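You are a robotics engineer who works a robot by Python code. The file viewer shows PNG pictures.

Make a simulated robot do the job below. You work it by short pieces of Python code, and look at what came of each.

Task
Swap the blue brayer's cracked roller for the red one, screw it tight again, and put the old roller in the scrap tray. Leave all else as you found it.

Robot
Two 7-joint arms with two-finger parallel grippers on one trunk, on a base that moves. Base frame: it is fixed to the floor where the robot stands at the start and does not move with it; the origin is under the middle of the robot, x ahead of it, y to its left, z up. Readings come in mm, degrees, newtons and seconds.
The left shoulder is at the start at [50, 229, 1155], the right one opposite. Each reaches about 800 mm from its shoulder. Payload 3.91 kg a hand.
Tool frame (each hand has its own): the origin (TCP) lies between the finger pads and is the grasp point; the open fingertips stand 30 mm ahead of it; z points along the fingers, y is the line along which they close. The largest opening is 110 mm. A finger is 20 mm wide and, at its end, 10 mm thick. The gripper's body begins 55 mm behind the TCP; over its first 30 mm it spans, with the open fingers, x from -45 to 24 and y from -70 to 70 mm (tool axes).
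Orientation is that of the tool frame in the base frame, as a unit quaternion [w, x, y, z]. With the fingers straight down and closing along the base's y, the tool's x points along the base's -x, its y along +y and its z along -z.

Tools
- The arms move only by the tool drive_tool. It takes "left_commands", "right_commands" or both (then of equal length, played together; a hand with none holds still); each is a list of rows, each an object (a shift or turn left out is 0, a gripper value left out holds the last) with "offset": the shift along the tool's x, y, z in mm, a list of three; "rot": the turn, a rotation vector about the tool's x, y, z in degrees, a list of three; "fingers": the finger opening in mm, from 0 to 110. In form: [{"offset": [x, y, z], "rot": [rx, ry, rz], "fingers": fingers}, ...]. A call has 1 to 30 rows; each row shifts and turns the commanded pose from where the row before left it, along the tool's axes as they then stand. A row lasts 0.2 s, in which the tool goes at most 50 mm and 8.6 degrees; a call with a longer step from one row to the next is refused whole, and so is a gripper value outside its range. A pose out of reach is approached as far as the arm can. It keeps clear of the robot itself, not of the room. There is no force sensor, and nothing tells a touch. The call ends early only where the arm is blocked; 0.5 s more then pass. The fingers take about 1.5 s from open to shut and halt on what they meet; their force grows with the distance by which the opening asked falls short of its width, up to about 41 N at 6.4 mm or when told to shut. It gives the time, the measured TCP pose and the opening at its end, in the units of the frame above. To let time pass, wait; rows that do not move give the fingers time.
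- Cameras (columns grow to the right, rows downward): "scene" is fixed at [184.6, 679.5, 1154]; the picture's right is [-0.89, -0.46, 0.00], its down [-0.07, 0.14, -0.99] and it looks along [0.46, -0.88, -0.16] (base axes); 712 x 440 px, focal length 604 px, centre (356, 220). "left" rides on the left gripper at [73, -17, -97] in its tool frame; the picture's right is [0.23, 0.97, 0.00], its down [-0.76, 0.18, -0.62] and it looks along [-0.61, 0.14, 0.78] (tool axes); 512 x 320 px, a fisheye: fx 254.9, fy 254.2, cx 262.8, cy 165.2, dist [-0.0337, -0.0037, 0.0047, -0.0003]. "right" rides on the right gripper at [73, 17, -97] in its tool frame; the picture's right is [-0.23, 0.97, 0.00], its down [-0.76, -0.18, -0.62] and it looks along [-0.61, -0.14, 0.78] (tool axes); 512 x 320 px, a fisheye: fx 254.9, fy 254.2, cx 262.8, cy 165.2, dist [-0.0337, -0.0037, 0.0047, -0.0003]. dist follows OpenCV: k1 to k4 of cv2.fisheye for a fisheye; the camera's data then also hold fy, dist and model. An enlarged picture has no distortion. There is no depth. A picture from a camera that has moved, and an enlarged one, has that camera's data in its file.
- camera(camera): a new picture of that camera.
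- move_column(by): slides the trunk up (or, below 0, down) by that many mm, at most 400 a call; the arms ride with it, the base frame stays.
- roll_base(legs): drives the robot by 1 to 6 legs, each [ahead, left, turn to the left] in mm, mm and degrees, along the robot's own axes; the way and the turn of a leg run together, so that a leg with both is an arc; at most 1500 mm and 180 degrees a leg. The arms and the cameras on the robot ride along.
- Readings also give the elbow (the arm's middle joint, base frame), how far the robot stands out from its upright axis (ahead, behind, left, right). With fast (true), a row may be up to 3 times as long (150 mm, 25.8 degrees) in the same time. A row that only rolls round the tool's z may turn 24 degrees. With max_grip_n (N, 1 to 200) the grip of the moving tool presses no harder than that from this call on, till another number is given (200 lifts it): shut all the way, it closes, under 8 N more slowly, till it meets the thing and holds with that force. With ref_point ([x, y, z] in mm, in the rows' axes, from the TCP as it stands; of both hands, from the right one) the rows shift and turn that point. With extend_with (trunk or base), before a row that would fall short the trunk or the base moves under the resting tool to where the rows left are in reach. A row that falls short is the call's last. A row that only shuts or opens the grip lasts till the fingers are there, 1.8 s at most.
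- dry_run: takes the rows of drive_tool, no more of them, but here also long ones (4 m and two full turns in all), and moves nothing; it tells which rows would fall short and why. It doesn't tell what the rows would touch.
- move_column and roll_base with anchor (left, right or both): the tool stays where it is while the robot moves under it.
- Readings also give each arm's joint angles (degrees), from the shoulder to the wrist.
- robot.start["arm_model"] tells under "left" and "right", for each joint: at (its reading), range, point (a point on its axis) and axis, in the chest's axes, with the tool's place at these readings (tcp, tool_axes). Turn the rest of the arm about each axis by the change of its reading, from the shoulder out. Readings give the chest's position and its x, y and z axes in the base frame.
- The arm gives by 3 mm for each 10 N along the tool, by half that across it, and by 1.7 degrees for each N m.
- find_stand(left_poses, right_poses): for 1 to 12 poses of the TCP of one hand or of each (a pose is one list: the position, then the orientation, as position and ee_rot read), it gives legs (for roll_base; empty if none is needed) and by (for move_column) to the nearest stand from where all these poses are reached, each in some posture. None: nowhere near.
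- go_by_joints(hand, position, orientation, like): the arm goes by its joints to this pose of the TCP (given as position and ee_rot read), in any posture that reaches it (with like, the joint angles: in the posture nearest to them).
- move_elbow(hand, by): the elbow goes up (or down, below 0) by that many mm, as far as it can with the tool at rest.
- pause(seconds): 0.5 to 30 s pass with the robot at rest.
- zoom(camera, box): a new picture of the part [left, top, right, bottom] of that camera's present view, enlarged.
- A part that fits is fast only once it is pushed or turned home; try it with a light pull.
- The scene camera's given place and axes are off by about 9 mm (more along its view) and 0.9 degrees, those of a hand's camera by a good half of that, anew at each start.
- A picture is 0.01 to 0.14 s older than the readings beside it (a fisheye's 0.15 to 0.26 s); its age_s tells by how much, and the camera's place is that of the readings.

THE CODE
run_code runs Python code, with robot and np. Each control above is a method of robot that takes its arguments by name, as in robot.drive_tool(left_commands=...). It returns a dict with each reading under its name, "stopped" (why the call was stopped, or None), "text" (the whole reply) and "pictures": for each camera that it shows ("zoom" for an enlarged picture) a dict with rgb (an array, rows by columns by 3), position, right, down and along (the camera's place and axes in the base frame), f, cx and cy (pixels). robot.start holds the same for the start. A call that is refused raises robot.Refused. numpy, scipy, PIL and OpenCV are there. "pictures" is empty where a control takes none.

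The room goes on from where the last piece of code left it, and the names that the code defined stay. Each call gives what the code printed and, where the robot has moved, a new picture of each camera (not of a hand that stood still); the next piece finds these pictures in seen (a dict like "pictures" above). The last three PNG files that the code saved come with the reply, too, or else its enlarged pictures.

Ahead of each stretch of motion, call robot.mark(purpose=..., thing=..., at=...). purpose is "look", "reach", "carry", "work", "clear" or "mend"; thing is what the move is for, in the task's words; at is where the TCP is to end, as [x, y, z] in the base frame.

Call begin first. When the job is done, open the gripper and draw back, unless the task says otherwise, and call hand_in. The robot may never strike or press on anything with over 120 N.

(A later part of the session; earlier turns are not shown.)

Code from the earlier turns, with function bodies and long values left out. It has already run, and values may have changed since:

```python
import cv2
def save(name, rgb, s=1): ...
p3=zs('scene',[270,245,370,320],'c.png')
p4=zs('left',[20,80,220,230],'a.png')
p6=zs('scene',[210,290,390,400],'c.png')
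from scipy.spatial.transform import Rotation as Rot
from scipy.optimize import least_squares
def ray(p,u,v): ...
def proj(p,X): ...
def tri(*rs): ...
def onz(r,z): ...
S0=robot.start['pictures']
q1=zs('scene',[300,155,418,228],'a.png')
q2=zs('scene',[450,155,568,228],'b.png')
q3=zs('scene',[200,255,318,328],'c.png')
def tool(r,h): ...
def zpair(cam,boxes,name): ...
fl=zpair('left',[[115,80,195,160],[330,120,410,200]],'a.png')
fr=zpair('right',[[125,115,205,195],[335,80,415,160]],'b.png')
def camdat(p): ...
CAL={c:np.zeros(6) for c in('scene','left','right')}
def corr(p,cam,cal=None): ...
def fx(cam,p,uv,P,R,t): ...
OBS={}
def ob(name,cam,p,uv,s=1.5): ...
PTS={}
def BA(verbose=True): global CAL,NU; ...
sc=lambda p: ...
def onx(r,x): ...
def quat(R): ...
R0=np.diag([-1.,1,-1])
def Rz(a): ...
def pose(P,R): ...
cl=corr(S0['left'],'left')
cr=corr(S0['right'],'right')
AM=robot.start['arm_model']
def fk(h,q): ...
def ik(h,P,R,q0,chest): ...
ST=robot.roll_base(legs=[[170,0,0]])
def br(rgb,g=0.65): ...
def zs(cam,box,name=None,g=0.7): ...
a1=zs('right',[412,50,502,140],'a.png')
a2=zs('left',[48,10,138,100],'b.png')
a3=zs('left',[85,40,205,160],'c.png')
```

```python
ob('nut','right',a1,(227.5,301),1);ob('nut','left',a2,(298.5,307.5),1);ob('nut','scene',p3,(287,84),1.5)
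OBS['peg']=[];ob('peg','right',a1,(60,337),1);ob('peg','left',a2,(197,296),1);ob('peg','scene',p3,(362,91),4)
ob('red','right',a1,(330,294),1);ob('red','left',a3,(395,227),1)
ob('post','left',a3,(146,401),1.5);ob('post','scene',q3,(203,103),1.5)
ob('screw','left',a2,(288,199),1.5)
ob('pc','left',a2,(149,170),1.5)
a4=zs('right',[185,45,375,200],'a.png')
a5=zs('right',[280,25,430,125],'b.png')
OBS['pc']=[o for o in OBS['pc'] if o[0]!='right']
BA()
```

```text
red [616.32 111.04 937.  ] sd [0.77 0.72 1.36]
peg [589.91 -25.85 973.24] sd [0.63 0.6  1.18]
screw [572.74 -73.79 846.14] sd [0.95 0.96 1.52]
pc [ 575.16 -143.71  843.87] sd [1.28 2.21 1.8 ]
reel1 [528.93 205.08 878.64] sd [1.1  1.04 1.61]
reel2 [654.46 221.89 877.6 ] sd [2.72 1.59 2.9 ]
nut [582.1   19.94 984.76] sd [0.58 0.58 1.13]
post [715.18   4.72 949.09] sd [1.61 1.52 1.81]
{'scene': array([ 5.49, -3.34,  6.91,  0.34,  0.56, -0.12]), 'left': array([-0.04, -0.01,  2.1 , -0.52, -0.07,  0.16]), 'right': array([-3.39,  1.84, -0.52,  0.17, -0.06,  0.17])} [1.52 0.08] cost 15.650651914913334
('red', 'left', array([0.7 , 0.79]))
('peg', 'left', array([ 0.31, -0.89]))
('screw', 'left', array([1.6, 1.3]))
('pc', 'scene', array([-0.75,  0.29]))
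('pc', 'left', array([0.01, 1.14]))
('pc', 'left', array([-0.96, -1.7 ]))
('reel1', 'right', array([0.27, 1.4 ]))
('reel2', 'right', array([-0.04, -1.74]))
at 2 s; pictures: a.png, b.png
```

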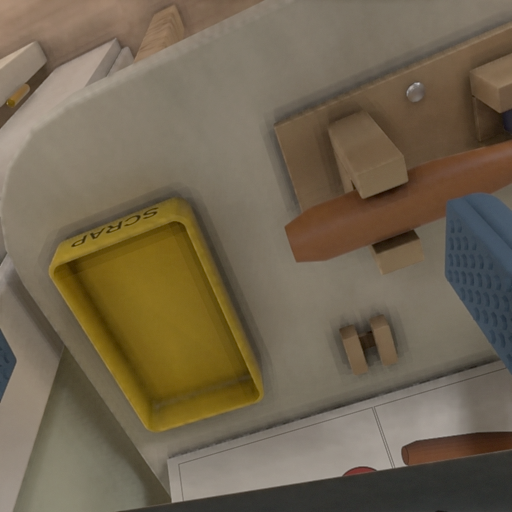

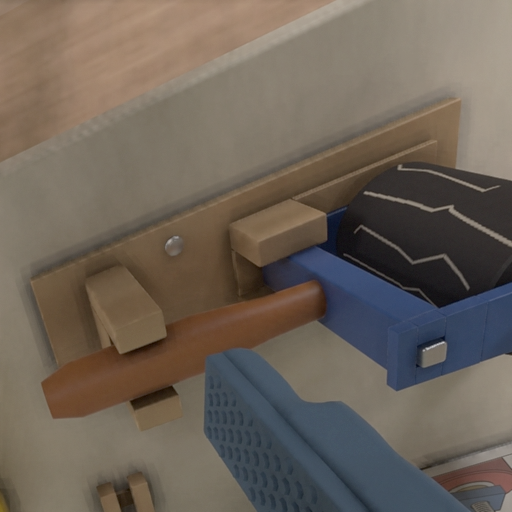

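```python
def circ(c,r,n=72,R=np.eye(3)):
    t=np.linspace(0,2*np.pi,n+1); return np.array(c,float)+(np.stack([r*np.cos(t),r*np.sin(t),0*t],1))@R.T
def overlay(p,cam,curves,name=None,s=1.5,g=0.65):
    im=cv2.resize(br(p['rgb'],g),None,fx=s,fy=s,interpolation=cv2.INTER_CUBIC); q=corr(p,cam) if cam else p
    for c in curves:
        uv=((proj(q,c)+0.0)*s*16).astype(np.int32)
        cv2.polylines(im,[uv],False,(0,255,0),1,cv2.LINE_AA,4)
    if name: save(name,im)
    return im
AX=PTS['nut'].copy(); PG=PTS['peg'].copy()
ey=(AX-PG)*[1,1,0]; print(np.linalg.norm(ey)); ey/=np.linalg.norm(ey); ex=np.array([ey[1],-ey[0],0]); print(np.degrees(np.arctan2(ex[1],ex[0])))
def B(a,b,z): return np.array([AX[0],AX[1],0])+a*ex+b*ey+[0,0,z]
def rect(a,b0,b1,z): return np.array([B(-a,b0,z),B(a,b0,z),B(a,b1,z),B(-a,b1,z),B(-a,b0,z)])
def onplane(r,P,n):
    o,d=r; return o+d*((P-o)@n)/(d@n)
def inB(X): return np.array([(X-AX)@ex,(X-AX)@ey,X[2]])
q=sc(p3)
cv=[circ(B(0,0,984.8),14.3),circ(B(0,0,974.8),14.3),circ(B(0,0,970.8),9),rect(11,-57,11,970.8),rect(11,-57,11,964.8),circ(B(0,0,960),24.5),circ(B(0,0,960),12)]
overlay(p3,'scene',cv,'a.png');overlay(a1,'right',cv,'b.png',2);overlay(a2,'left',cv,'c.png',2)
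```

```text
46.45664845021112
9.68548381734986
at 2 s; pictures: a.png, b.png, c.png
```

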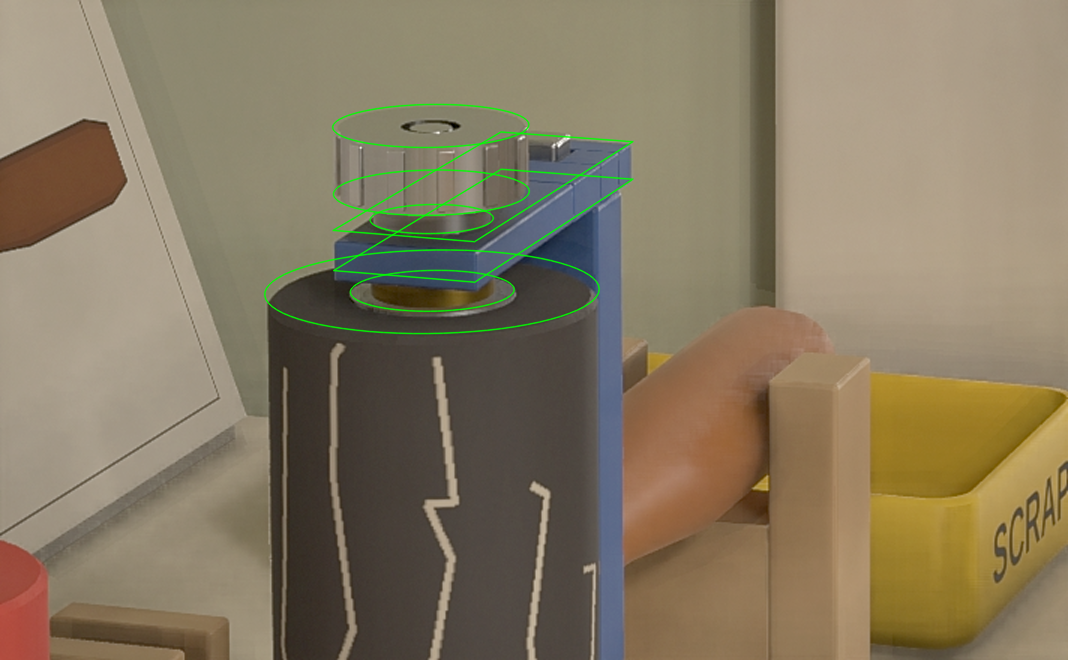

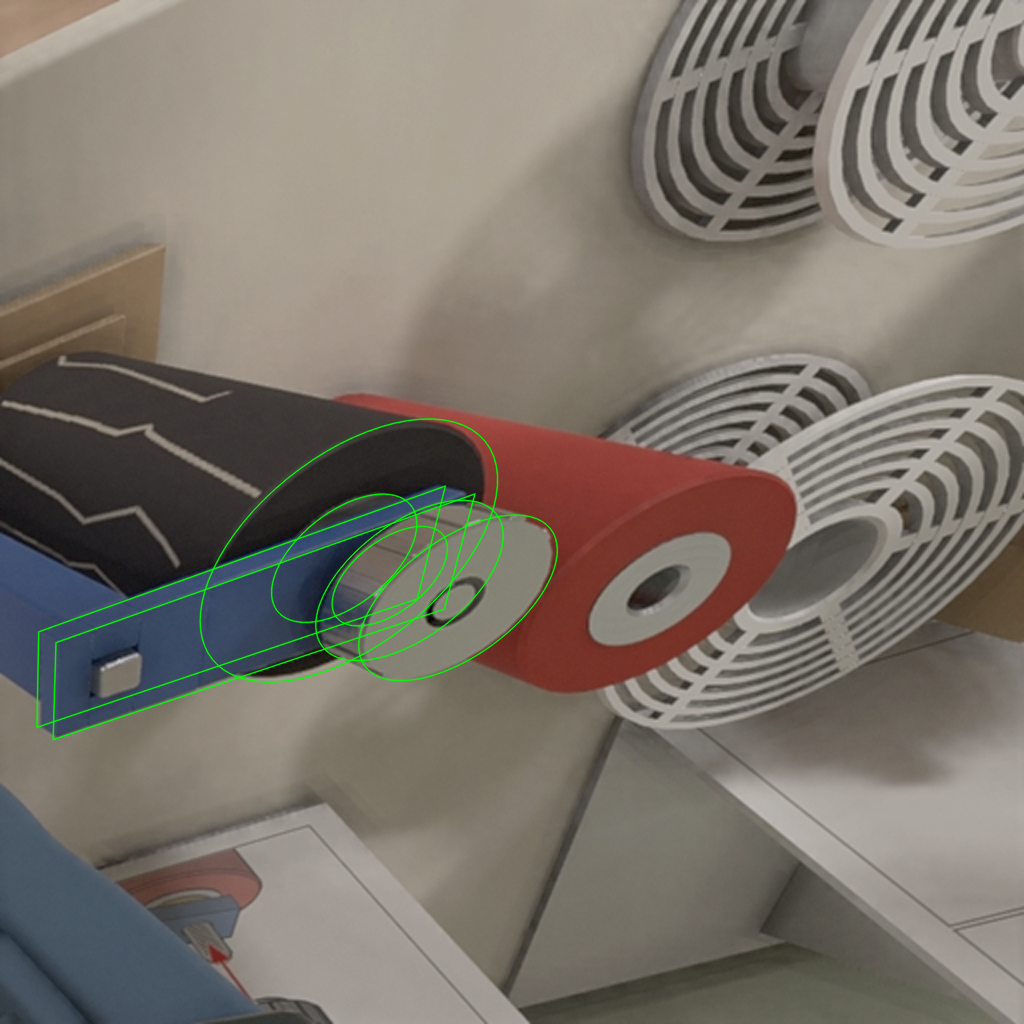

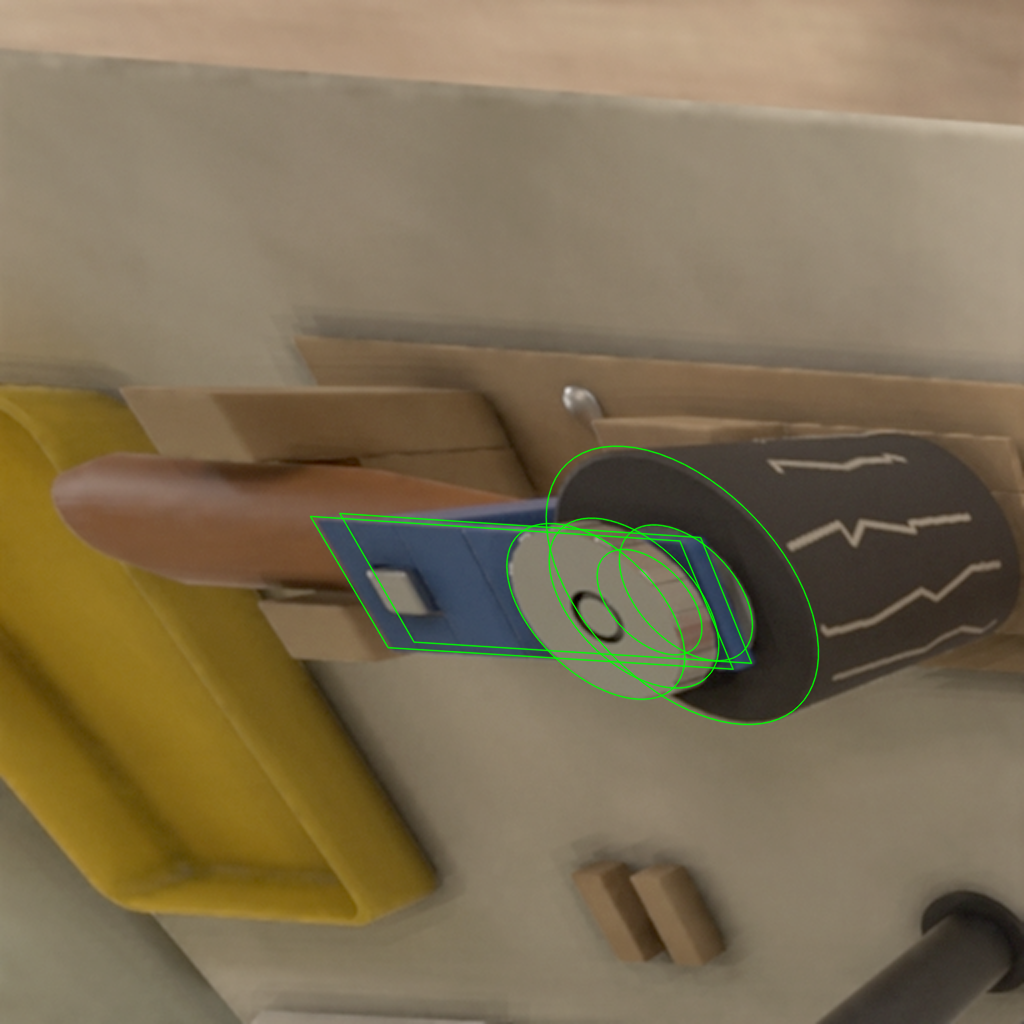

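```python
from scipy.spatial.transform import Slerp
CMD={'left':[np.array([577.4,213.8,1119.3]),R0.copy()],'right':[np.array([551.5,-175.4,1066.3]),R0.copy()]}
def Y(a): return Rz(a)@R0
def rows_from(P,R,poses,fing=None):
    rows=[]
    for i,(p,r) in enumerate(poses):
        row={'offset':[float(v) for v in R.T@(p-P)],'rot':[float(v) for v in np.degrees(Rot.from_matrix(R.T@r).as_rotvec())]}
        row['rot']=[0.0 if abs(v)<1e-7 else v for v in row['rot']]; row['offset']=[0.0 if abs(v)<1e-7 else v for v in row['offset']]
        if fing is not None and fing[i] is not None: row['fingers']=float(fing[i])
        rows.append(row); P,R=p,r
    return rows
def ease(n,k=0.6):
    t=np.arange(1,n+1)/n; return (1-k)*t+k*(3*t*t-2*t**3)
def line(P0,P1,a0,a1,n,k=0.6): return [(np.array(P0)+(np.array(P1)-np.array(P0))*s,Y(a0+(a1-a0)*s)) for s in ease(n,k)]
ps=line(CMD['right'][0],[582,20,1045],0,-250,14)+line([582,20,1045],[582,20,1006],-250,-250,2)
print(robot.dry_run(right_commands=rows_from(*CMD['right'],ps))['text'])
ps+=line([582,20,1006],[582,20,1008],-250,55,13,0)
print(robot.dry_run(right_commands=rows_from(*CMD['right'],ps))['text'])
for a in (-250,-100,55): print(ik('right',np.array([582,20,1006.]),Y(a),np.array(AM['right']['at'][:6]+[-100-a]),np.array([173,0,1155.])))
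```

```text
every row is in reach
every row is in reach
(array([ 80.63,   9.88, -72.04,  95.79, -97.91, 107.  , 153.27]), np.float64(0.00153243472363905), array([ 528.54, -263.49, 1110.83]))
(array([ 80.64,   9.87, -72.04,  95.74, -97.91, 106.99,   3.23]), np.float64(0.0015348004038548528), array([ 528.55, -263.42, 1110.87]))
(array([  80.64,    9.87,  -72.04,   95.78,  -97.91,  107.  , -151.73]), np.float64(0.0015335107984972654), array([ 528.55, -263.4 , 1110.84]))
at 2 s; pictures: scene
```

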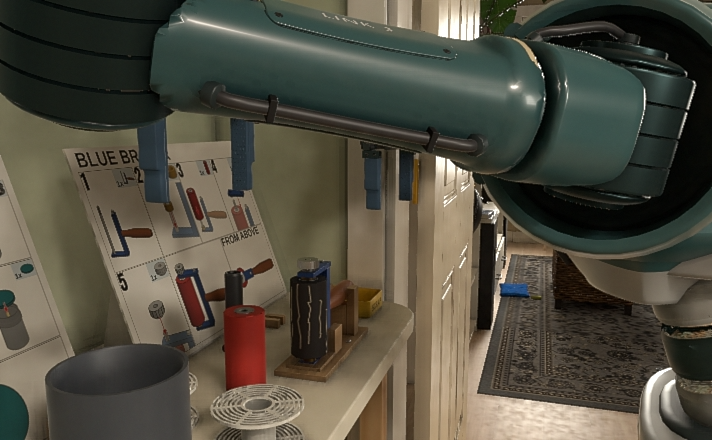

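```python
LOG=[]
def play(right=None,left=None,fr=None,fl=None,**kw):
    global ST
    args={}; n=max(len(right or []),len(left or []))
    for h,ps,f in (('right',right,fr),('left',left,fl)):
        if ps is None: continue
        ps=list(ps)+[ps[-1]]*(n-len(ps))
        if f is not None and np.isscalar(f): f=[f]+[None]*(n-1)
        if f is not None: f=list(f)+[None]*(n-len(f))
        args[h+'_commands']=rows_from(*CMD[h],ps,f)
    ST=robot.drive_tool(**args,**kw)
    for h,ps in (('right',right),('left',left)):
        if ps is None: continue
        CMD[h]=[np.array(ps[-1][0],float),ps[-1][1].copy()]
        P,R=tool(ST,h); e=P-CMD[h][0]; er=np.degrees(Rot.from_matrix(R@CMD[h][1].T).as_rotvec())
        LOG.append((h,CMD[h][0].copy(),CMD[h][1].copy(),P,R))
        print(h,'t',ST['clock'],'P',P,'err',e,'rot err',er,'grip',ST[h+'_gripper_width'],'J',np.array(ST[h+'_joint angles']),'chest z',ST['chest position'][2])
    if ST['stopped']: print('STOPPED',ST['stopped'],ST['text'])
    return ST
robot.mark(purpose='reach',thing='knurled nut of the blue brayer',at=[582,20,1004])
ps=line(CMD['right'][0],[582,20,1035],0,-250,15,0.6)
try: play(right=ps,fr=46)
except robot.Refused as e:
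    print('refused',e); play(right=ps,fr=46,fast=True)
print(ST['text'])
```

```text
refused row 2 steps farther than a row can; nothing moved
right t 5.1 P [ 581.4   20.7 1034.4] err [-0.6  0.7 -0.6] rot err [-0.28  0.2  -0.3 ] grip 46.0 J [107.2  11.5 -97.   94.7 -73.3  85.7 151.7] chest z 1155.3
clock: 5.1
left_position: [577.8, 214.0, 1120.0]
left_ee_rot: [0.001, -0.001, 1.0, 0.0]
left_gripper_width: 109.9
left_joint angles: [101.3, 50.1, -74.9, 109.1, -74.6, 109.7, -117.3]
left_elbow: [432.0, 454.5, 1202.6]
right_position: [581.4, 20.7, 1034.4]
right_ee_rot: [0.003, 0.818, -0.576, 0.0]
right_gripper_width: 46.0
right_joint angles: [107.2, 11.5, -97.0, 94.7, -73.3, 85.7, 151.7]
right_elbow: [518.3, -271.3, 1243.5]
right joints allow a turn about the tool's z of: [20.0, -320.0]
trunk travel left (down, up): [-375.0, 128.0]
robot x, y, heading: [171.2, 0.1, -0.0]
stands out: [469.0, 295.0, 521.0, 325.0]
chest position: [173.8, -0.4, 1155.3]
chest axes: [[1.0, 0.0, 0.0], [0.0, 1.0, -0.0002], [0.0, 0.0002, 1.0]]
at 5 s; pictures: scene, right
```

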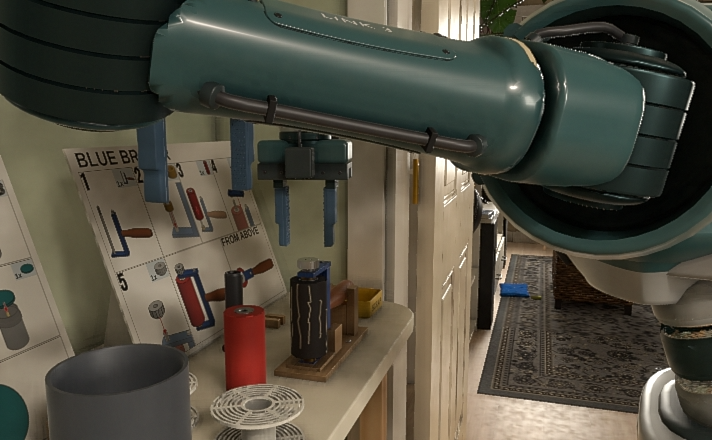

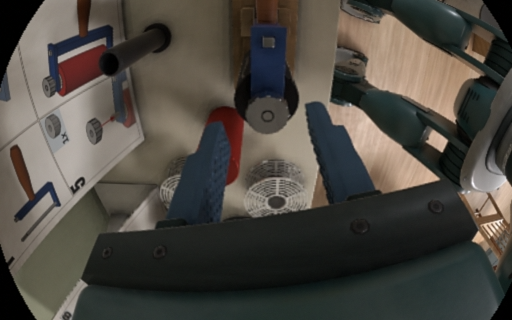

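```python
b1=zs('right',[200,25,340,165],'a.png')
b2=zs('scene',[250,222,368,295],'b.png')
b3=zs('right',[80,20,170,110],'c.png')
P,R=tool(ST,'right'); STb=ST
print('nut pred',proj(corr(b1,'right'),AX),'peg',proj(corr(b1,'right'),PG),'post',proj(corr(b3,'right'),PTS['post']))
for y in (-23,23):
    print(y,[proj(corr(b1,'right'),P+R@np.array([x,y+np.sign(y)*NU[0],30]))[0] for x in (-10,10)],[proj(sc(b2),P+R@np.array([x,y+np.sign(y)*NU[0],30]))[0] for x in (-10,10)])
```

```text
nut pred [[244.38 339.38]] peg [[232.18  74.05]] post [[250.16 310.48]]
-23 [array([140.07, 457.62]), array([107.8 , 369.42])] [array([228.35, 141.69]), array([250.26, 123.27])]
23 [array([387.99, 408.8 ]), array([375.84, 311.86])] [array([457.82, 147.23]), array([474.15, 128.52])]
at 5 s; pictures: a.png, b.png, c.png
```

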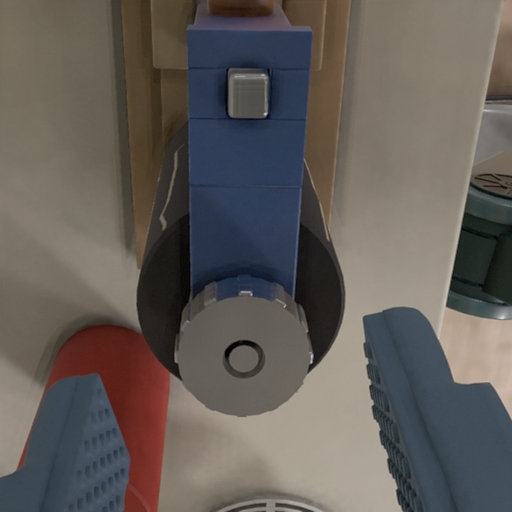

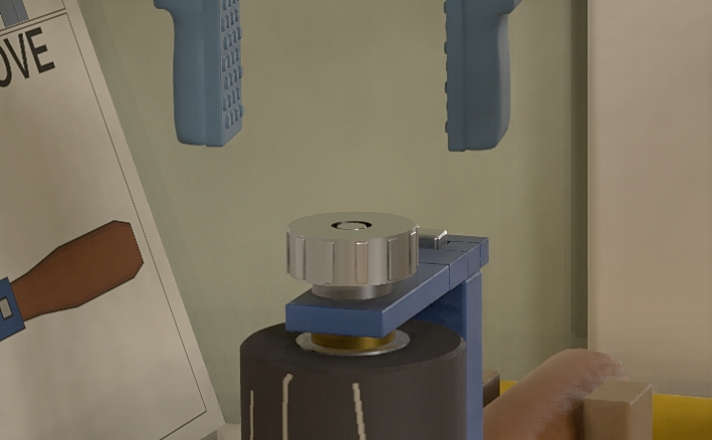

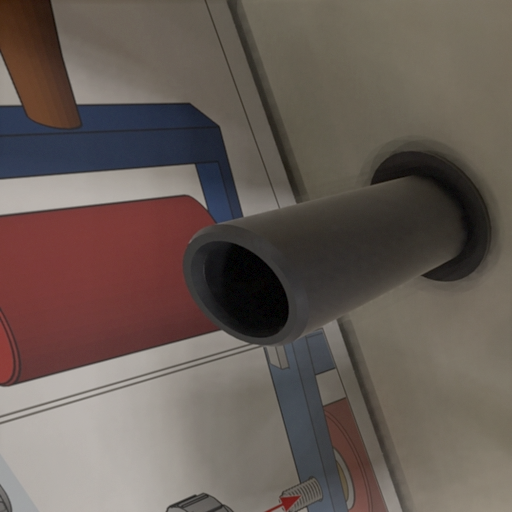

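```python
print(b1['age_s'],b2['age_s'],seen['right']['age_s'])
def mount(p,r,h):
    P,R=tool(r,h); return R.T@(p['position']-P), R.T@p['right'],R.T@p['along']
np.set_printoptions(precision=3)
print(mount(b1,STb,'right')); print(mount(S0['right'],robot.start,'right'))
ST=robot.pause(seconds=0.5)
print(ST['right_position'],ST['right_ee_rot'],ST['right_joint angles'])
c1=zs('right',[200,25,340,165],'a.png')
c2=zs('scene',[250,222,368,295],'b.png')
print(c1['age_s'],mount(c1,ST,'right'),c1['position'],b1['position'])
print(np.abs(c1['rgb'].astype(int)-b1['rgb']).mean(),np.abs(c2['rgb'].astype(int)-b2['rgb']).mean())
```

```text
0.207 0.094 0.207
(array([ 72.141,  16.201, -97.873]), array([-0.225,  0.974,  0.002]), array([-0.605, -0.141,  0.784]))
(array([ 72.3,  18.3, -97. ]), array([-0.227,  0.974, -0.001]), array([-0.607, -0.141,  0.782]))
[581.5, 20.4, 1034.6] [0.003, 0.819, -0.574, 0.0] [107.2, 11.6, -97.0, 94.7, -73.4, 85.6, 151.5]
0.186 (array([ 72.742,  16.122, -96.972]), array([-0.228,  0.974,  0.001]), array([-0.606, -0.143,  0.783])) [ 591.5  -53.  1131.9] [ 590.8  -52.2 1132.6]
7.929002126057942 1.6250659686755193
at 6 s; pictures: scene, a.png, b.png
```

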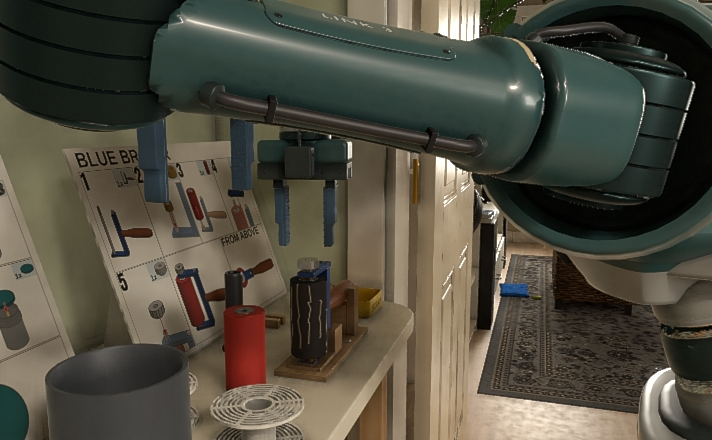

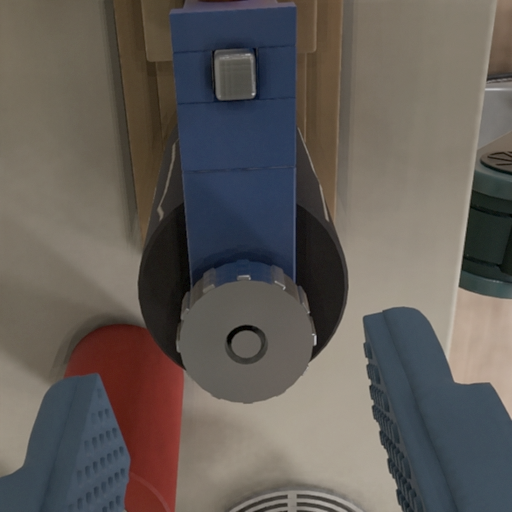

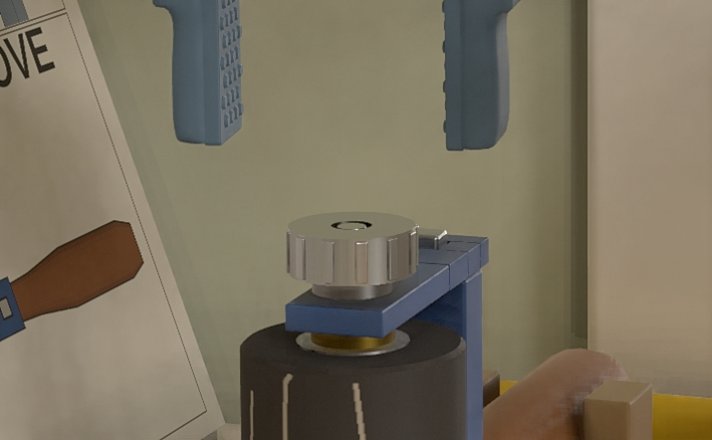

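```python
def zc(cam,X,half,name=None,g=0.7,pic=None):
    base=pic or (S0['scene'] if cam=='scene' else robot.camera(camera=cam)['pictures'][cam])
    u,v=proj(corr(base,cam),X)[0]
    hw=half*(712/440 if cam=='scene' else 1); W,H=(712,440) if cam=='scene' else (512,320)
    u=np.clip(u,hw,W-hw); v=np.clip(v,half,H-half)
    return zs(cam,[u-hw,v-half,u+hw,v+half],name,g)
c3=zs('right',[80,20,170,110],'a.png')
c4=zs('left',[60,5,150,95],'b.png')
c5=zs('right',[225,25,311,111],'c.png')
STc=ST
```

```text
at 6 s; pictures: a.png, b.png, c.png
```

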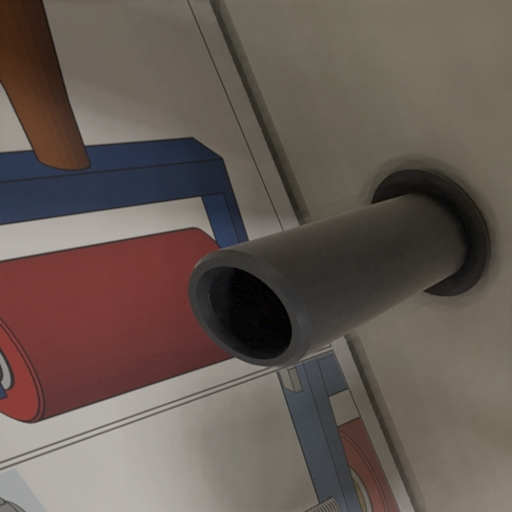

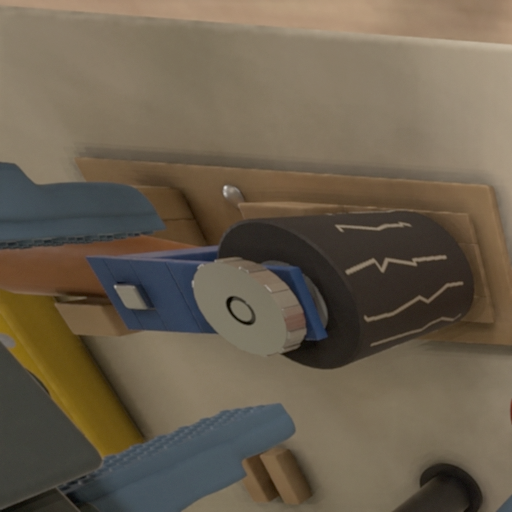

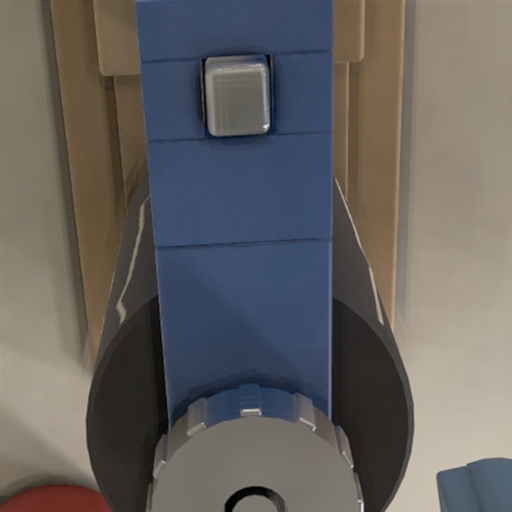

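```python
def orth(M):
    U,_,V=np.linalg.svd(M); return U@V
def camR(p): return orth(np.stack([p['right'],p['down'],p['along']],1))
Mr=orth(np.array([[-0.2265,0.974,0.0],[-0.7620,-0.1772,-0.6229],[-0.6067,-0.1411,0.7823]]).T)
Ml=orth(np.array([[0.2265,0.974,0.0],[-0.7620,0.1772,-0.6229],[-0.6067,0.1411,0.7823]]).T)
MNT={'right':(np.array([72.7,16.9,-97.2]),Mr),'left':(np.array([72.7,-16.9,-97.2]),Ml)}
def rmean(Rs,w=None): return Rot.from_matrix(np.array(Rs)).mean(weights=w).as_matrix()
def est_pose(h,st,pic,cmd=None):
    P1,R1=tool(st,h); t,M=MNT[h]; R2=camR(pic)@M.T
    Rs=[R1,R2]+([cmd[1]] if cmd else []); R=rmean(Rs)
    Ps=[P1,np.array(pic['position'])-R@t]+([cmd[0]] if cmd else [])
    return np.mean(Ps,0),R
VIEW={}
def addview(n,h,P,R,sp=0.5,sr=0.12): VIEW[n]=dict(h=h,P=P,R=R,sp=sp,sr=sr,d=np.zeros(6))
addview('L0','left',*est_pose('left',robot.start,S0['left']))
addview('R0','right',*est_pose('right',robot.start,S0['right']))
addview('L1','left',*est_pose('left',STc,c4))
addview('R1','right',*est_pose('right',{'right_position':[552.0,-175.7,1065.8],'right_ee_rot':[0,0,1,0]},a1),sp=0.9)
addview('R2','right',*est_pose('right',STc,c1,CMD['right']))
SC0=camdat(S0['scene'])
def vpose(v,d=None):
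    V=VIEW[v]; d=V['d'] if d is None else d
    return V['P']+d[:3], Rot.from_rotvec(np.radians(d[3:])).as_matrix()@V['R']
def handcam(p,h,P,R,cal=None):
    q=camdat(p); t,M=MNT[h]; c=(cal or CAL)[h]; Rn=R@M
    q['position']=P+R@t+Rn@c[:3]; q['right'],q['down'],q['along']=(Rn@Rot.from_rotvec(np.radians(c[3:])).as_matrix()).T
    return q
def cam_of(p,v,cal=None,ds=None):
    if v=='scene': return corr(p,'scene',cal)
    return handcam(p,VIEW[v]['h'],*vpose(v,None if ds is None else ds[v]),cal)
O2=[]
def o2(pt,v,p,uv,s=1.5): O2.append((pt,v,camdat(p),np.array(uv,float),s))
def F(v,x,y): return ('F',v,x,y)
for v,p,uv,x,y in [('L0',fl[0],(368,312),-1,-55),('L0',fl[0],(365,158),1,-55),('L0',fl[1],(87,256),-1,55),('L0',fl[1],(160,122),1,55),('R0',fr[0],(398,281),-1,-55),('R0',fr[0],(326,142),1,-55),('R0',fr[1],(138,303),-1,55),('R0',fr[1],(142,155),1,55)]: o2(F(v,x,y),v,p,uv,2)
for uv,x,y in [((130,459),-1,-23),((99,373),1,-23),((363,317),1,23)]: o2(F('R2',x,y),'R2',c1,uv,1.5)
for v,p,uv,x,y in [('L0',q1,(498,263),-1,-55),('L0',q1,(619,270),1,-55),('L0',q1,(272,366),1,55),('R0',q2,(341,313),-1,-55),('R0',q2,(424,317),1,-55),('R0',q2,(311,378),1,55),('R2',c2,(220,145),-1,-23),('R2',c2,(241,126),1,-23),('R2',c2,(447,151),-1,23)]: o2(F(v,x,y),'scene',p,uv,1.5)
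o2('red','scene',q3,(266,333));o2('red','L0',p4,(434,305),1);o2('red','R1',a1,(330,294),1);o2('red','L1',a3,(395,227),1.5)
o2('nut','scene',c2,(352,225),1);o2('nut','R1',a1,(227.5,301),1);o2('nut','L1',c4,(240,310),1);o2('nut','R2',c1,(246.5,344.5),1)
o2('peg','R1',a1,(60,337),1.5);o2('peg','L1',c4,(129,297),1.5);o2('peg','R2',c5,(238,101),2.5);o2('peg','L0',p4,(264,286),1.5)
o2('post','scene',q3,(203,103),1.5);o2('post','L1',a3,(146,401),2);o2('post','R2',c3,(246,311),2)
o2('screw','scene',p6,(546,204));o2('screw','L0',p4,(290,196),1);o2('screw','R0',fr[1],(84,480),2);o2('screw','R1',a5,(174,245),1.5)
o2('pc','scene',p6,(626,151));o2('pc','L0',p4,(223,183));o2('pc','L1',c4,(78,158));o2('pc','R1',a5,(31,279))
o2('reel1','scene',S0['scene'],(258,403.5),.7);o2('reel1','L0',S0['left'],(239,125),.7);o2('reel1','R0',S0['right'],(489.5,123.5),.7)
NU=np.array([0,1.2,0.])
def BA2():
    global CAL,NU
    names=sorted({o[0] for o in O2 if isinstance(o[0],str)}); vs=list(VIEW)
    X0=[tri(*[ray(cam_of(o[2],o[1]),*o[3]) for o in O2 if o[0]==n])[0] for n in names]
    x0=np.concatenate([CAL['scene'],CAL['left'],CAL['right'],NU]+[VIEW[v]['d'] for v in vs]+X0); k=21+6*len(vs)
    def res(x,det=False):
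        cal={'scene':x[:6],'left':x[6:12],'right':x[12:18]}; ds={v:x[21+6*i:27+6*i] for i,v in enumerate(vs)}
        out=[x[:6]/[5,5,8,.6,.6,.6],x[6:12]/[3,3,4,.35,.35,.35],x[12:18]/[3,3,4,.35,.35,.35],(x[18:21]-[0,1,0])/[.5,.5,.3]];D=[]
        for v in vs: out.append(ds[v]/([VIEW[v]['sp']]*3+[VIEW[v]['sr']]*3))
        for pt,v,p,uv,s in O2:
            if isinstance(pt,str): i=names.index(pt); X=x[k+3*i:k+3*i+3]
            else:
                P,R=vpose(pt[1],ds[pt[1]]); X=P+R@np.array([pt[2]*(10+x[18]),pt[3]+np.sign(pt[3])*x[19],30+x[20]])
            q=cam_of(p,v,cal,ds); e=proj(q,X)[0]-uv; out.append(e/s); D.append((pt,v,e,s))
        return D if det else np.concatenate(out)
    r=least_squares(res,x0,loss='soft_l1',f_scale=2); x=r.x
    CAL={'scene':x[:6],'left':x[6:12],'right':x[12:18]}; NU=x[18:21]
    sd=np.sqrt(np.diag(np.linalg.inv(r.jac.T@r.jac)))
    for i,v in enumerate(vs): VIEW[v]['d']=x[21+6*i:27+6*i]; print(v,vpose(v)[0],VIEW[v]['d'])
    for i,n in enumerate(names): PTS[n]=x[k+3*i:k+3*i+3]; print(n,PTS[n],'sd',sd[k+3*i:k+3*i+3])
    print(CAL,NU,'cost',r.cost,'sd right',sd[12:18],'sd left',sd[6:12])
    for d in res(x,True):
        if np.linalg.norm(d[2])>2*d[3]: print(d)
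np.set_printoptions(precision=2)
BA2()
P,R=vpose('R2'); print('nut in tool',R.T@(PTS['nut']-P),'world',PTS['nut']-P, CMD['right'][0])
```

```text
L0 [ 404.61  213.73 1118.32] [-0.09 -0.13 -0.02  0.04 -0.06 -0.01]
R0 [ 378.33 -174.25 1065.83] [-0.09 -0.16  0.42  0.02  0.02 -0.09]
L1 [ 578.46  214.46 1119.28] [ 0.22  0.26 -0.45  0.07  0.01  0.  ]
R1 [ 551.75 -174.68 1065.58] [-0.37  0.51 -0.24  0.02 -0.01  0.08]
R2 [ 582.07   20.34 1034.79] [ 0.1  -0.05  0.1  -0.   -0.05  0.01]
nut [580.28  19.48 986.3 ] sd [0.41 0.43 0.55]
pc [ 572.95 -142.67  846.63] sd [0.8  0.94 1.08]
peg [588.09 -25.93 975.06] sd [0.47 0.47 0.73]
post [712.19   4.76 951.26] sd [0.79 0.65 0.83]
red [614.28 110.46 939.24] sd [0.62 0.59 0.71]
reel1 [527.56 204.06 881.52] sd [1.   0.99 1.13]
screw [571.92 -72.96 848.56] sd [0.76 0.71 0.92]
{'scene': array([ 5.92, -3.5 , 13.13,  0.4 ,  0.62,  0.02]), 'left': array([-0.41, -0.91,  2.14, -0.47, -0.2 ,  0.01]), 'right': array([-2.78,  1.41,  0.75,  0.06,  0.25,  0.19])} [-0.2   1.02  0.  ] cost 17.00531448427498 sd right [0.49 0.54 0.53 0.2  0.17 0.09] sd left [0.42 0.51 0.51 0.18 0.14 0.09]
nut in tool [ 0.06  1.87 48.49] world [ -1.79  -0.86 -48.48] [ 582.   20. 1035.]
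at 6 s; pictures: none, as the robot has not moved
```

```python
AX=np.array([580.2,19.3,986.4]); NZ=1005.5
def hold(h,n=1): return [(CMD[h][0].copy(),CMD[h][1].copy())]*n
ps=line(CMD['right'][0],[AX[0],AX[1],NZ],-250,-250,3,0.8)
ps+=[ps[-1]]*2
play(right=ps,fr=[42,None,None,None,0])
d1=zs('right',[205,65,325,185],'a.png')
d2=zs('scene',[250,222,368,295],'b.png')
d3=zs('left',[60,5,150,95],'c.png')
```

```text
right t 6.9 P [ 578.9   19.7 1005.3] err [-1.3  0.4 -0.2] rot err [-0.28  0.2  -0.05] grip 25.2 J [104.7  11.6 -99.2  96.2 -76.2  82.8 152.6] chest z 1155.3
at 7 s; pictures: scene, right, a.png, b.png, c.png
```

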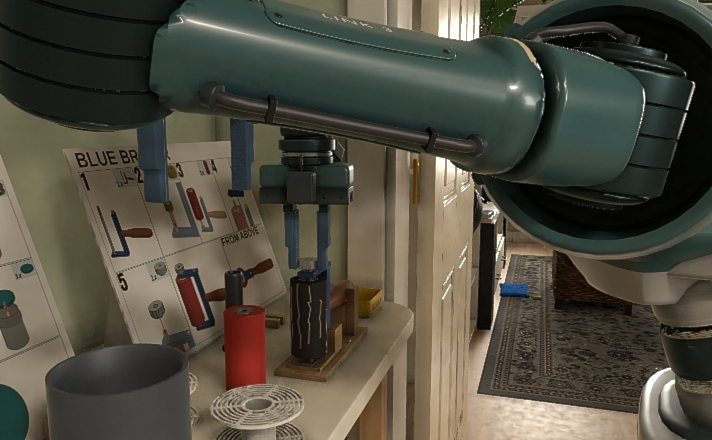

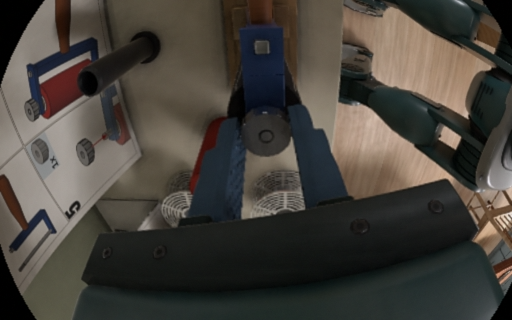

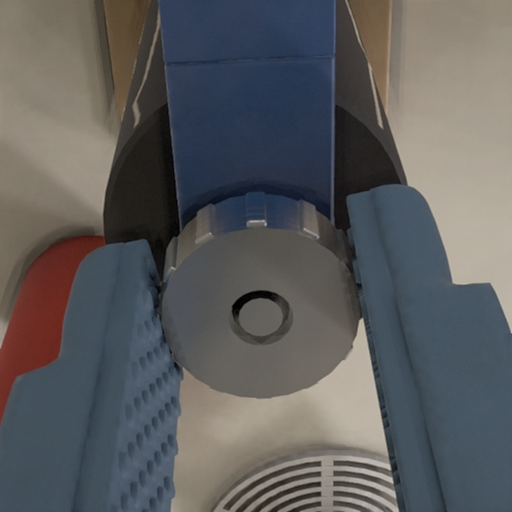

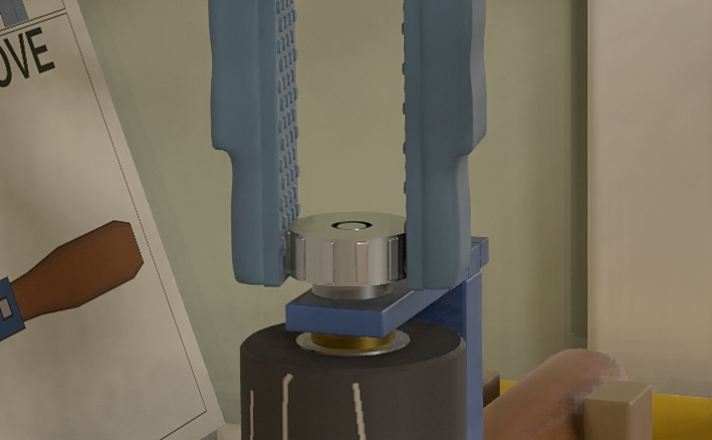

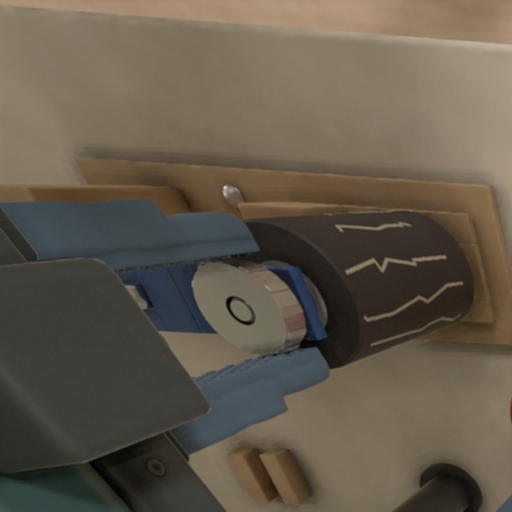

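```python
def toolcam(p,h): return handcam(p,h,np.zeros(3),np.eye(3))
print('nut in tool',onz(ray(toolcam(d1,'right'),261,317),19.0))
robot.mark(purpose='work',thing='knurled nut: unscrew',at=[AX[0],AX[1],NZ])
def roll(a0,a1,P,step=23.5):
    n=int(np.ceil(abs(a1-a0)/step))+1
    w=np.ones(n); w[0]=w[-1]=0.5; s=np.cumsum(w)/w.sum()
    return [(np.array(P,float),Y(a0+(a1-a0)*t)) for t in s]
ps=roll(-250,56,CMD['right'][0]); ps+=[ps[-1]]
play(right=ps)
e1=zs('right',[205,65,325,185],'a.png')
e2=zs('scene',[250,222,368,295],'b.png')
e3=zs('left',[60,5,150,95],'c.png')
print([l for l in ST['text'].split('\n') if 'allow' in l])
```

```text
nut in tool [ 0.3  -0.03 19.  ]
right t 10.4 P [ 580.7   20.5 1005.8] err [0.5 1.2 0.3] rot err [0.1  0.05 0.56] grip 24.1 J [  92.9   12.4  -86.2   96.5  -86.5   93.9 -152.2] chest z 1156.8
["right joints allow a turn about the tool's z of: [360.0, -20.0]"]
at 10 s; pictures: scene, right, a.png, b.png, c.png
```

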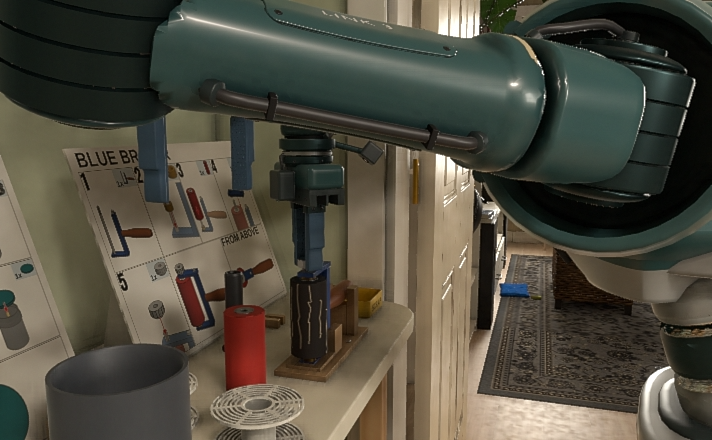

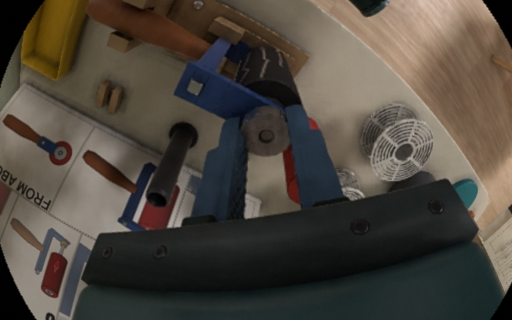

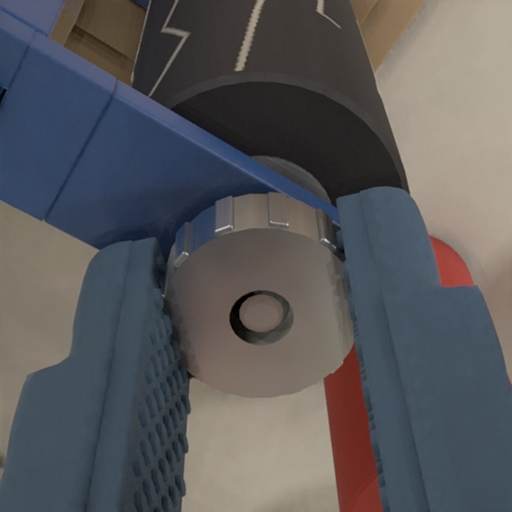

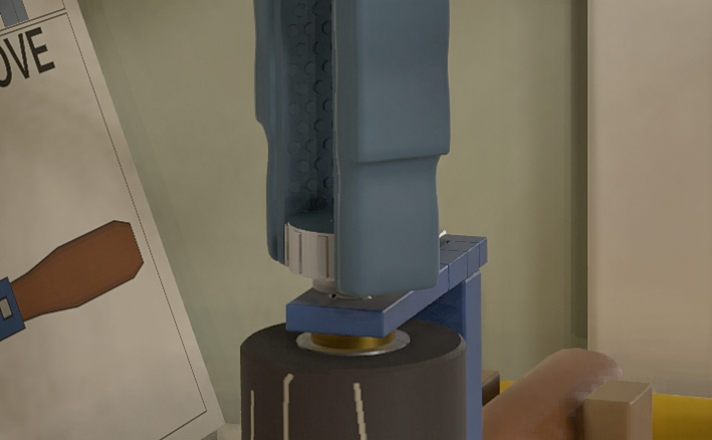

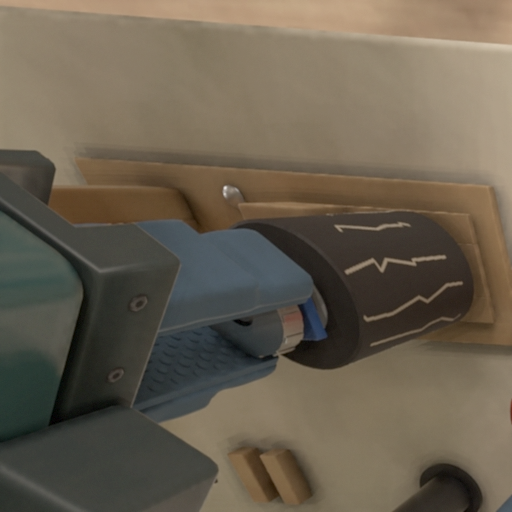

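```python
SB=[250,222,368,295]
def gray(p): return cv2.cvtColor(p['rgb'],cv2.COLOR_RGB2GRAY).astype(np.float32)
def strip(ps,name,box=(250,150,470,370),s=1.6):
    save(name,np.hstack([cv2.resize(br(p['rgb'][box[1]:box[3],box[0]:box[2]]),None,fx=s,fy=s,interpolation=cv2.INTER_CUBIC) for p in ps]))
def rewind(a_to,z,op=38):
    a=yaw('right'); P=CMD['right'][0].copy()
    P2=np.array([P[0],P[1],z])
    ps=[(P,Y(a))]+line(P,P2,a,a+np.sign(a_to-a)*6,1)+roll(a+np.sign(a_to-a)*6,a_to,P2)
    play(right=ps,fr=op); YAW['right']=a_to
YAW={'right':56,'left':0}
def yaw(h): return YAW[h]
def grip_turn(a_to):
    P=CMD['right'][0].copy(); a=yaw('right')
    play(right=hold('right'),fr=0)
    s=zs('scene',SB); h=zs('right',[205,65,325,185])
    play(right=roll(a,a_to,P)); YAW['right']=a_to
    return s,h
rewind(-250,NZ+1.1)
s2,h2=grip_turn(56)
e2b=zs('scene',SB); e1b=zs('right',[205,65,325,185])
strip([d2,s2,e2b],'a.png'); save('b.png',np.hstack([br(h2['rgb']),br(e1b['rgb'])]))
```

```text
right t 14.4 P [ 580.4   20.9 1005.7] err [ 0.2  1.6 -0.9] rot err [ 0.07  0.09 -0.3 ] grip 37.9 J [105.1  11.7 -99.3  96.4 -75.7  82.4 152.8] chest z 1153.8
right t 15.6 P [ 580.7   20.1 1005.8] err [ 0.5  0.8 -0.8] rot err [0.   0.   0.11] grip 25.0 J [105.1  11.8 -99.3  96.4 -75.8  82.4 152.3] chest z 1153.8
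right t 19.0 P [ 578.8   20.  1007.2] err [-1.4  0.7  0.6] rot err [ 0.16 -0.05 -0.05] grip 25.0 J [  94.1   12.4  -86.8   96.6  -85.6   93.6 -151.6] chest z 1153.8
at 19 s; pictures: scene, a.png, b.png
```

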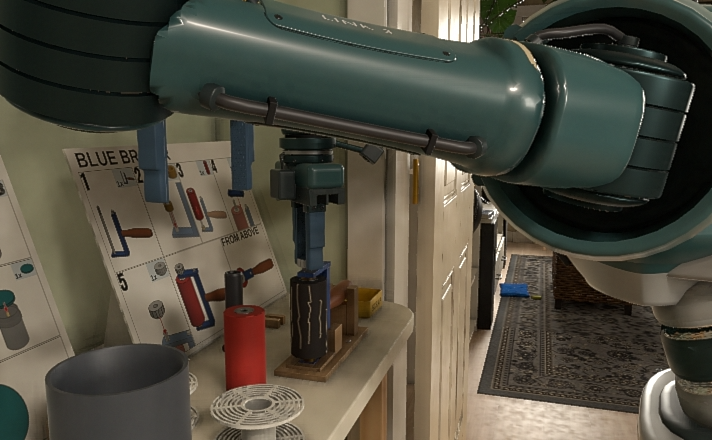

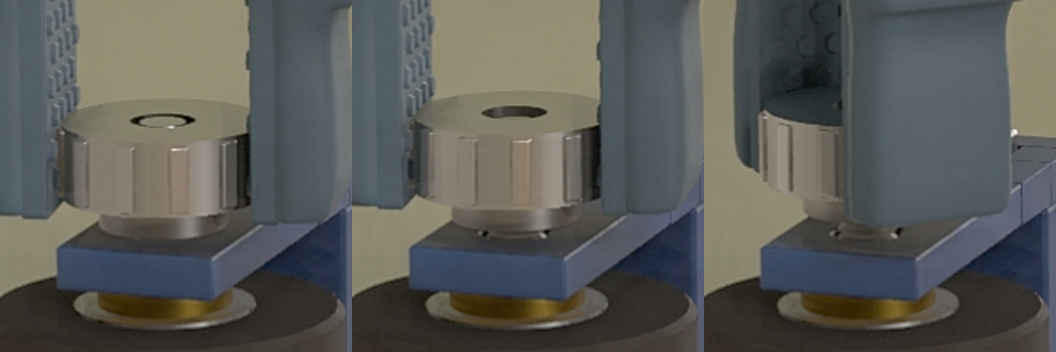

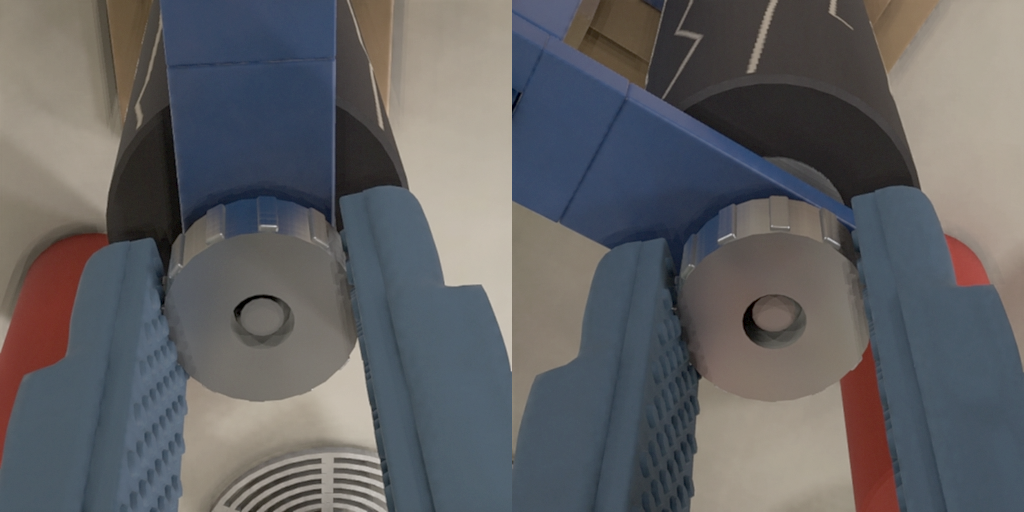

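```python
def holepos(p):
    g=gray(p)[130:240,325:380]; bg=np.median(g[:, :6],axis=1,keepdims=True)
    ref=np.minimum(np.median(g[:,:5],1),np.median(g[:,-5:],1))[:,None]
    m=(g<0.72*ref).astype(np.uint8); m=cv2.morphologyEx(m,cv2.MORPH_CLOSE,np.ones((5,9),np.uint8))
    n,l,st,c=cv2.connectedComponentsWithStats(m); best=None
    for i in range(1,n):
        if 25<st[i,2]<50 and st[i,3]<20: best=(325+st[i,0]+st[i,2]/2,130+st[i,1]+st[i,3]/2)
    return best
def topedge(p):
    g=cv2.GaussianBlur(p['rgb'].astype(np.float32),(0,0),0.7)[130:232,345:359].mean(1)
    d=np.linalg.norm(g-g[:8].mean(0),axis=1); return d
print(holepos(d2),holepos(s2))
rewind(-250,NZ+2.4)
s3,h3=grip_turn(56)
e2c=zs('scene',SB); e1c=zs('right',[205,65,325,185])
print(holepos(s3))
strip([s2,s3,e2b,e2c],'a.png'); save('b.png',np.hstack([br(h3['rgb']),br(e1c['rgb'])]))
```

```text
(np.float64(352.0), np.float64(225.0)) (np.float64(351.5), np.float64(220.0))
right t 23.0 P [ 579.3   19.4 1007.6] err [-0.9  0.1 -0.3] rot err [-0.09  0.07 -0.21] grip 38.0 J [105.2  11.7 -98.8  96.2 -75.8  83.  152.7] chest z 1153.2
right t 23.8 P [ 579.1   19.4 1007.6] err [-1.1  0.1 -0.3] rot err [-0.07 -0.09 -0.3 ] grip 25.5 J [105.2  11.7 -98.8  96.3 -75.9  83.  152.8] chest z 1153.2
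right t 27.2 P [ 580.5   21.2 1009.6] err [0.3 1.9 1.7] rot err [-0.05 -0.15  0.21] grip 25.5 J [  93.6   12.2  -86.4   96.4  -86.1   93.9 -151.8] chest z 1157.0
(np.float64(351.5), np.float64(215.5))
at 27 s; pictures: scene, a.png, b.png
```

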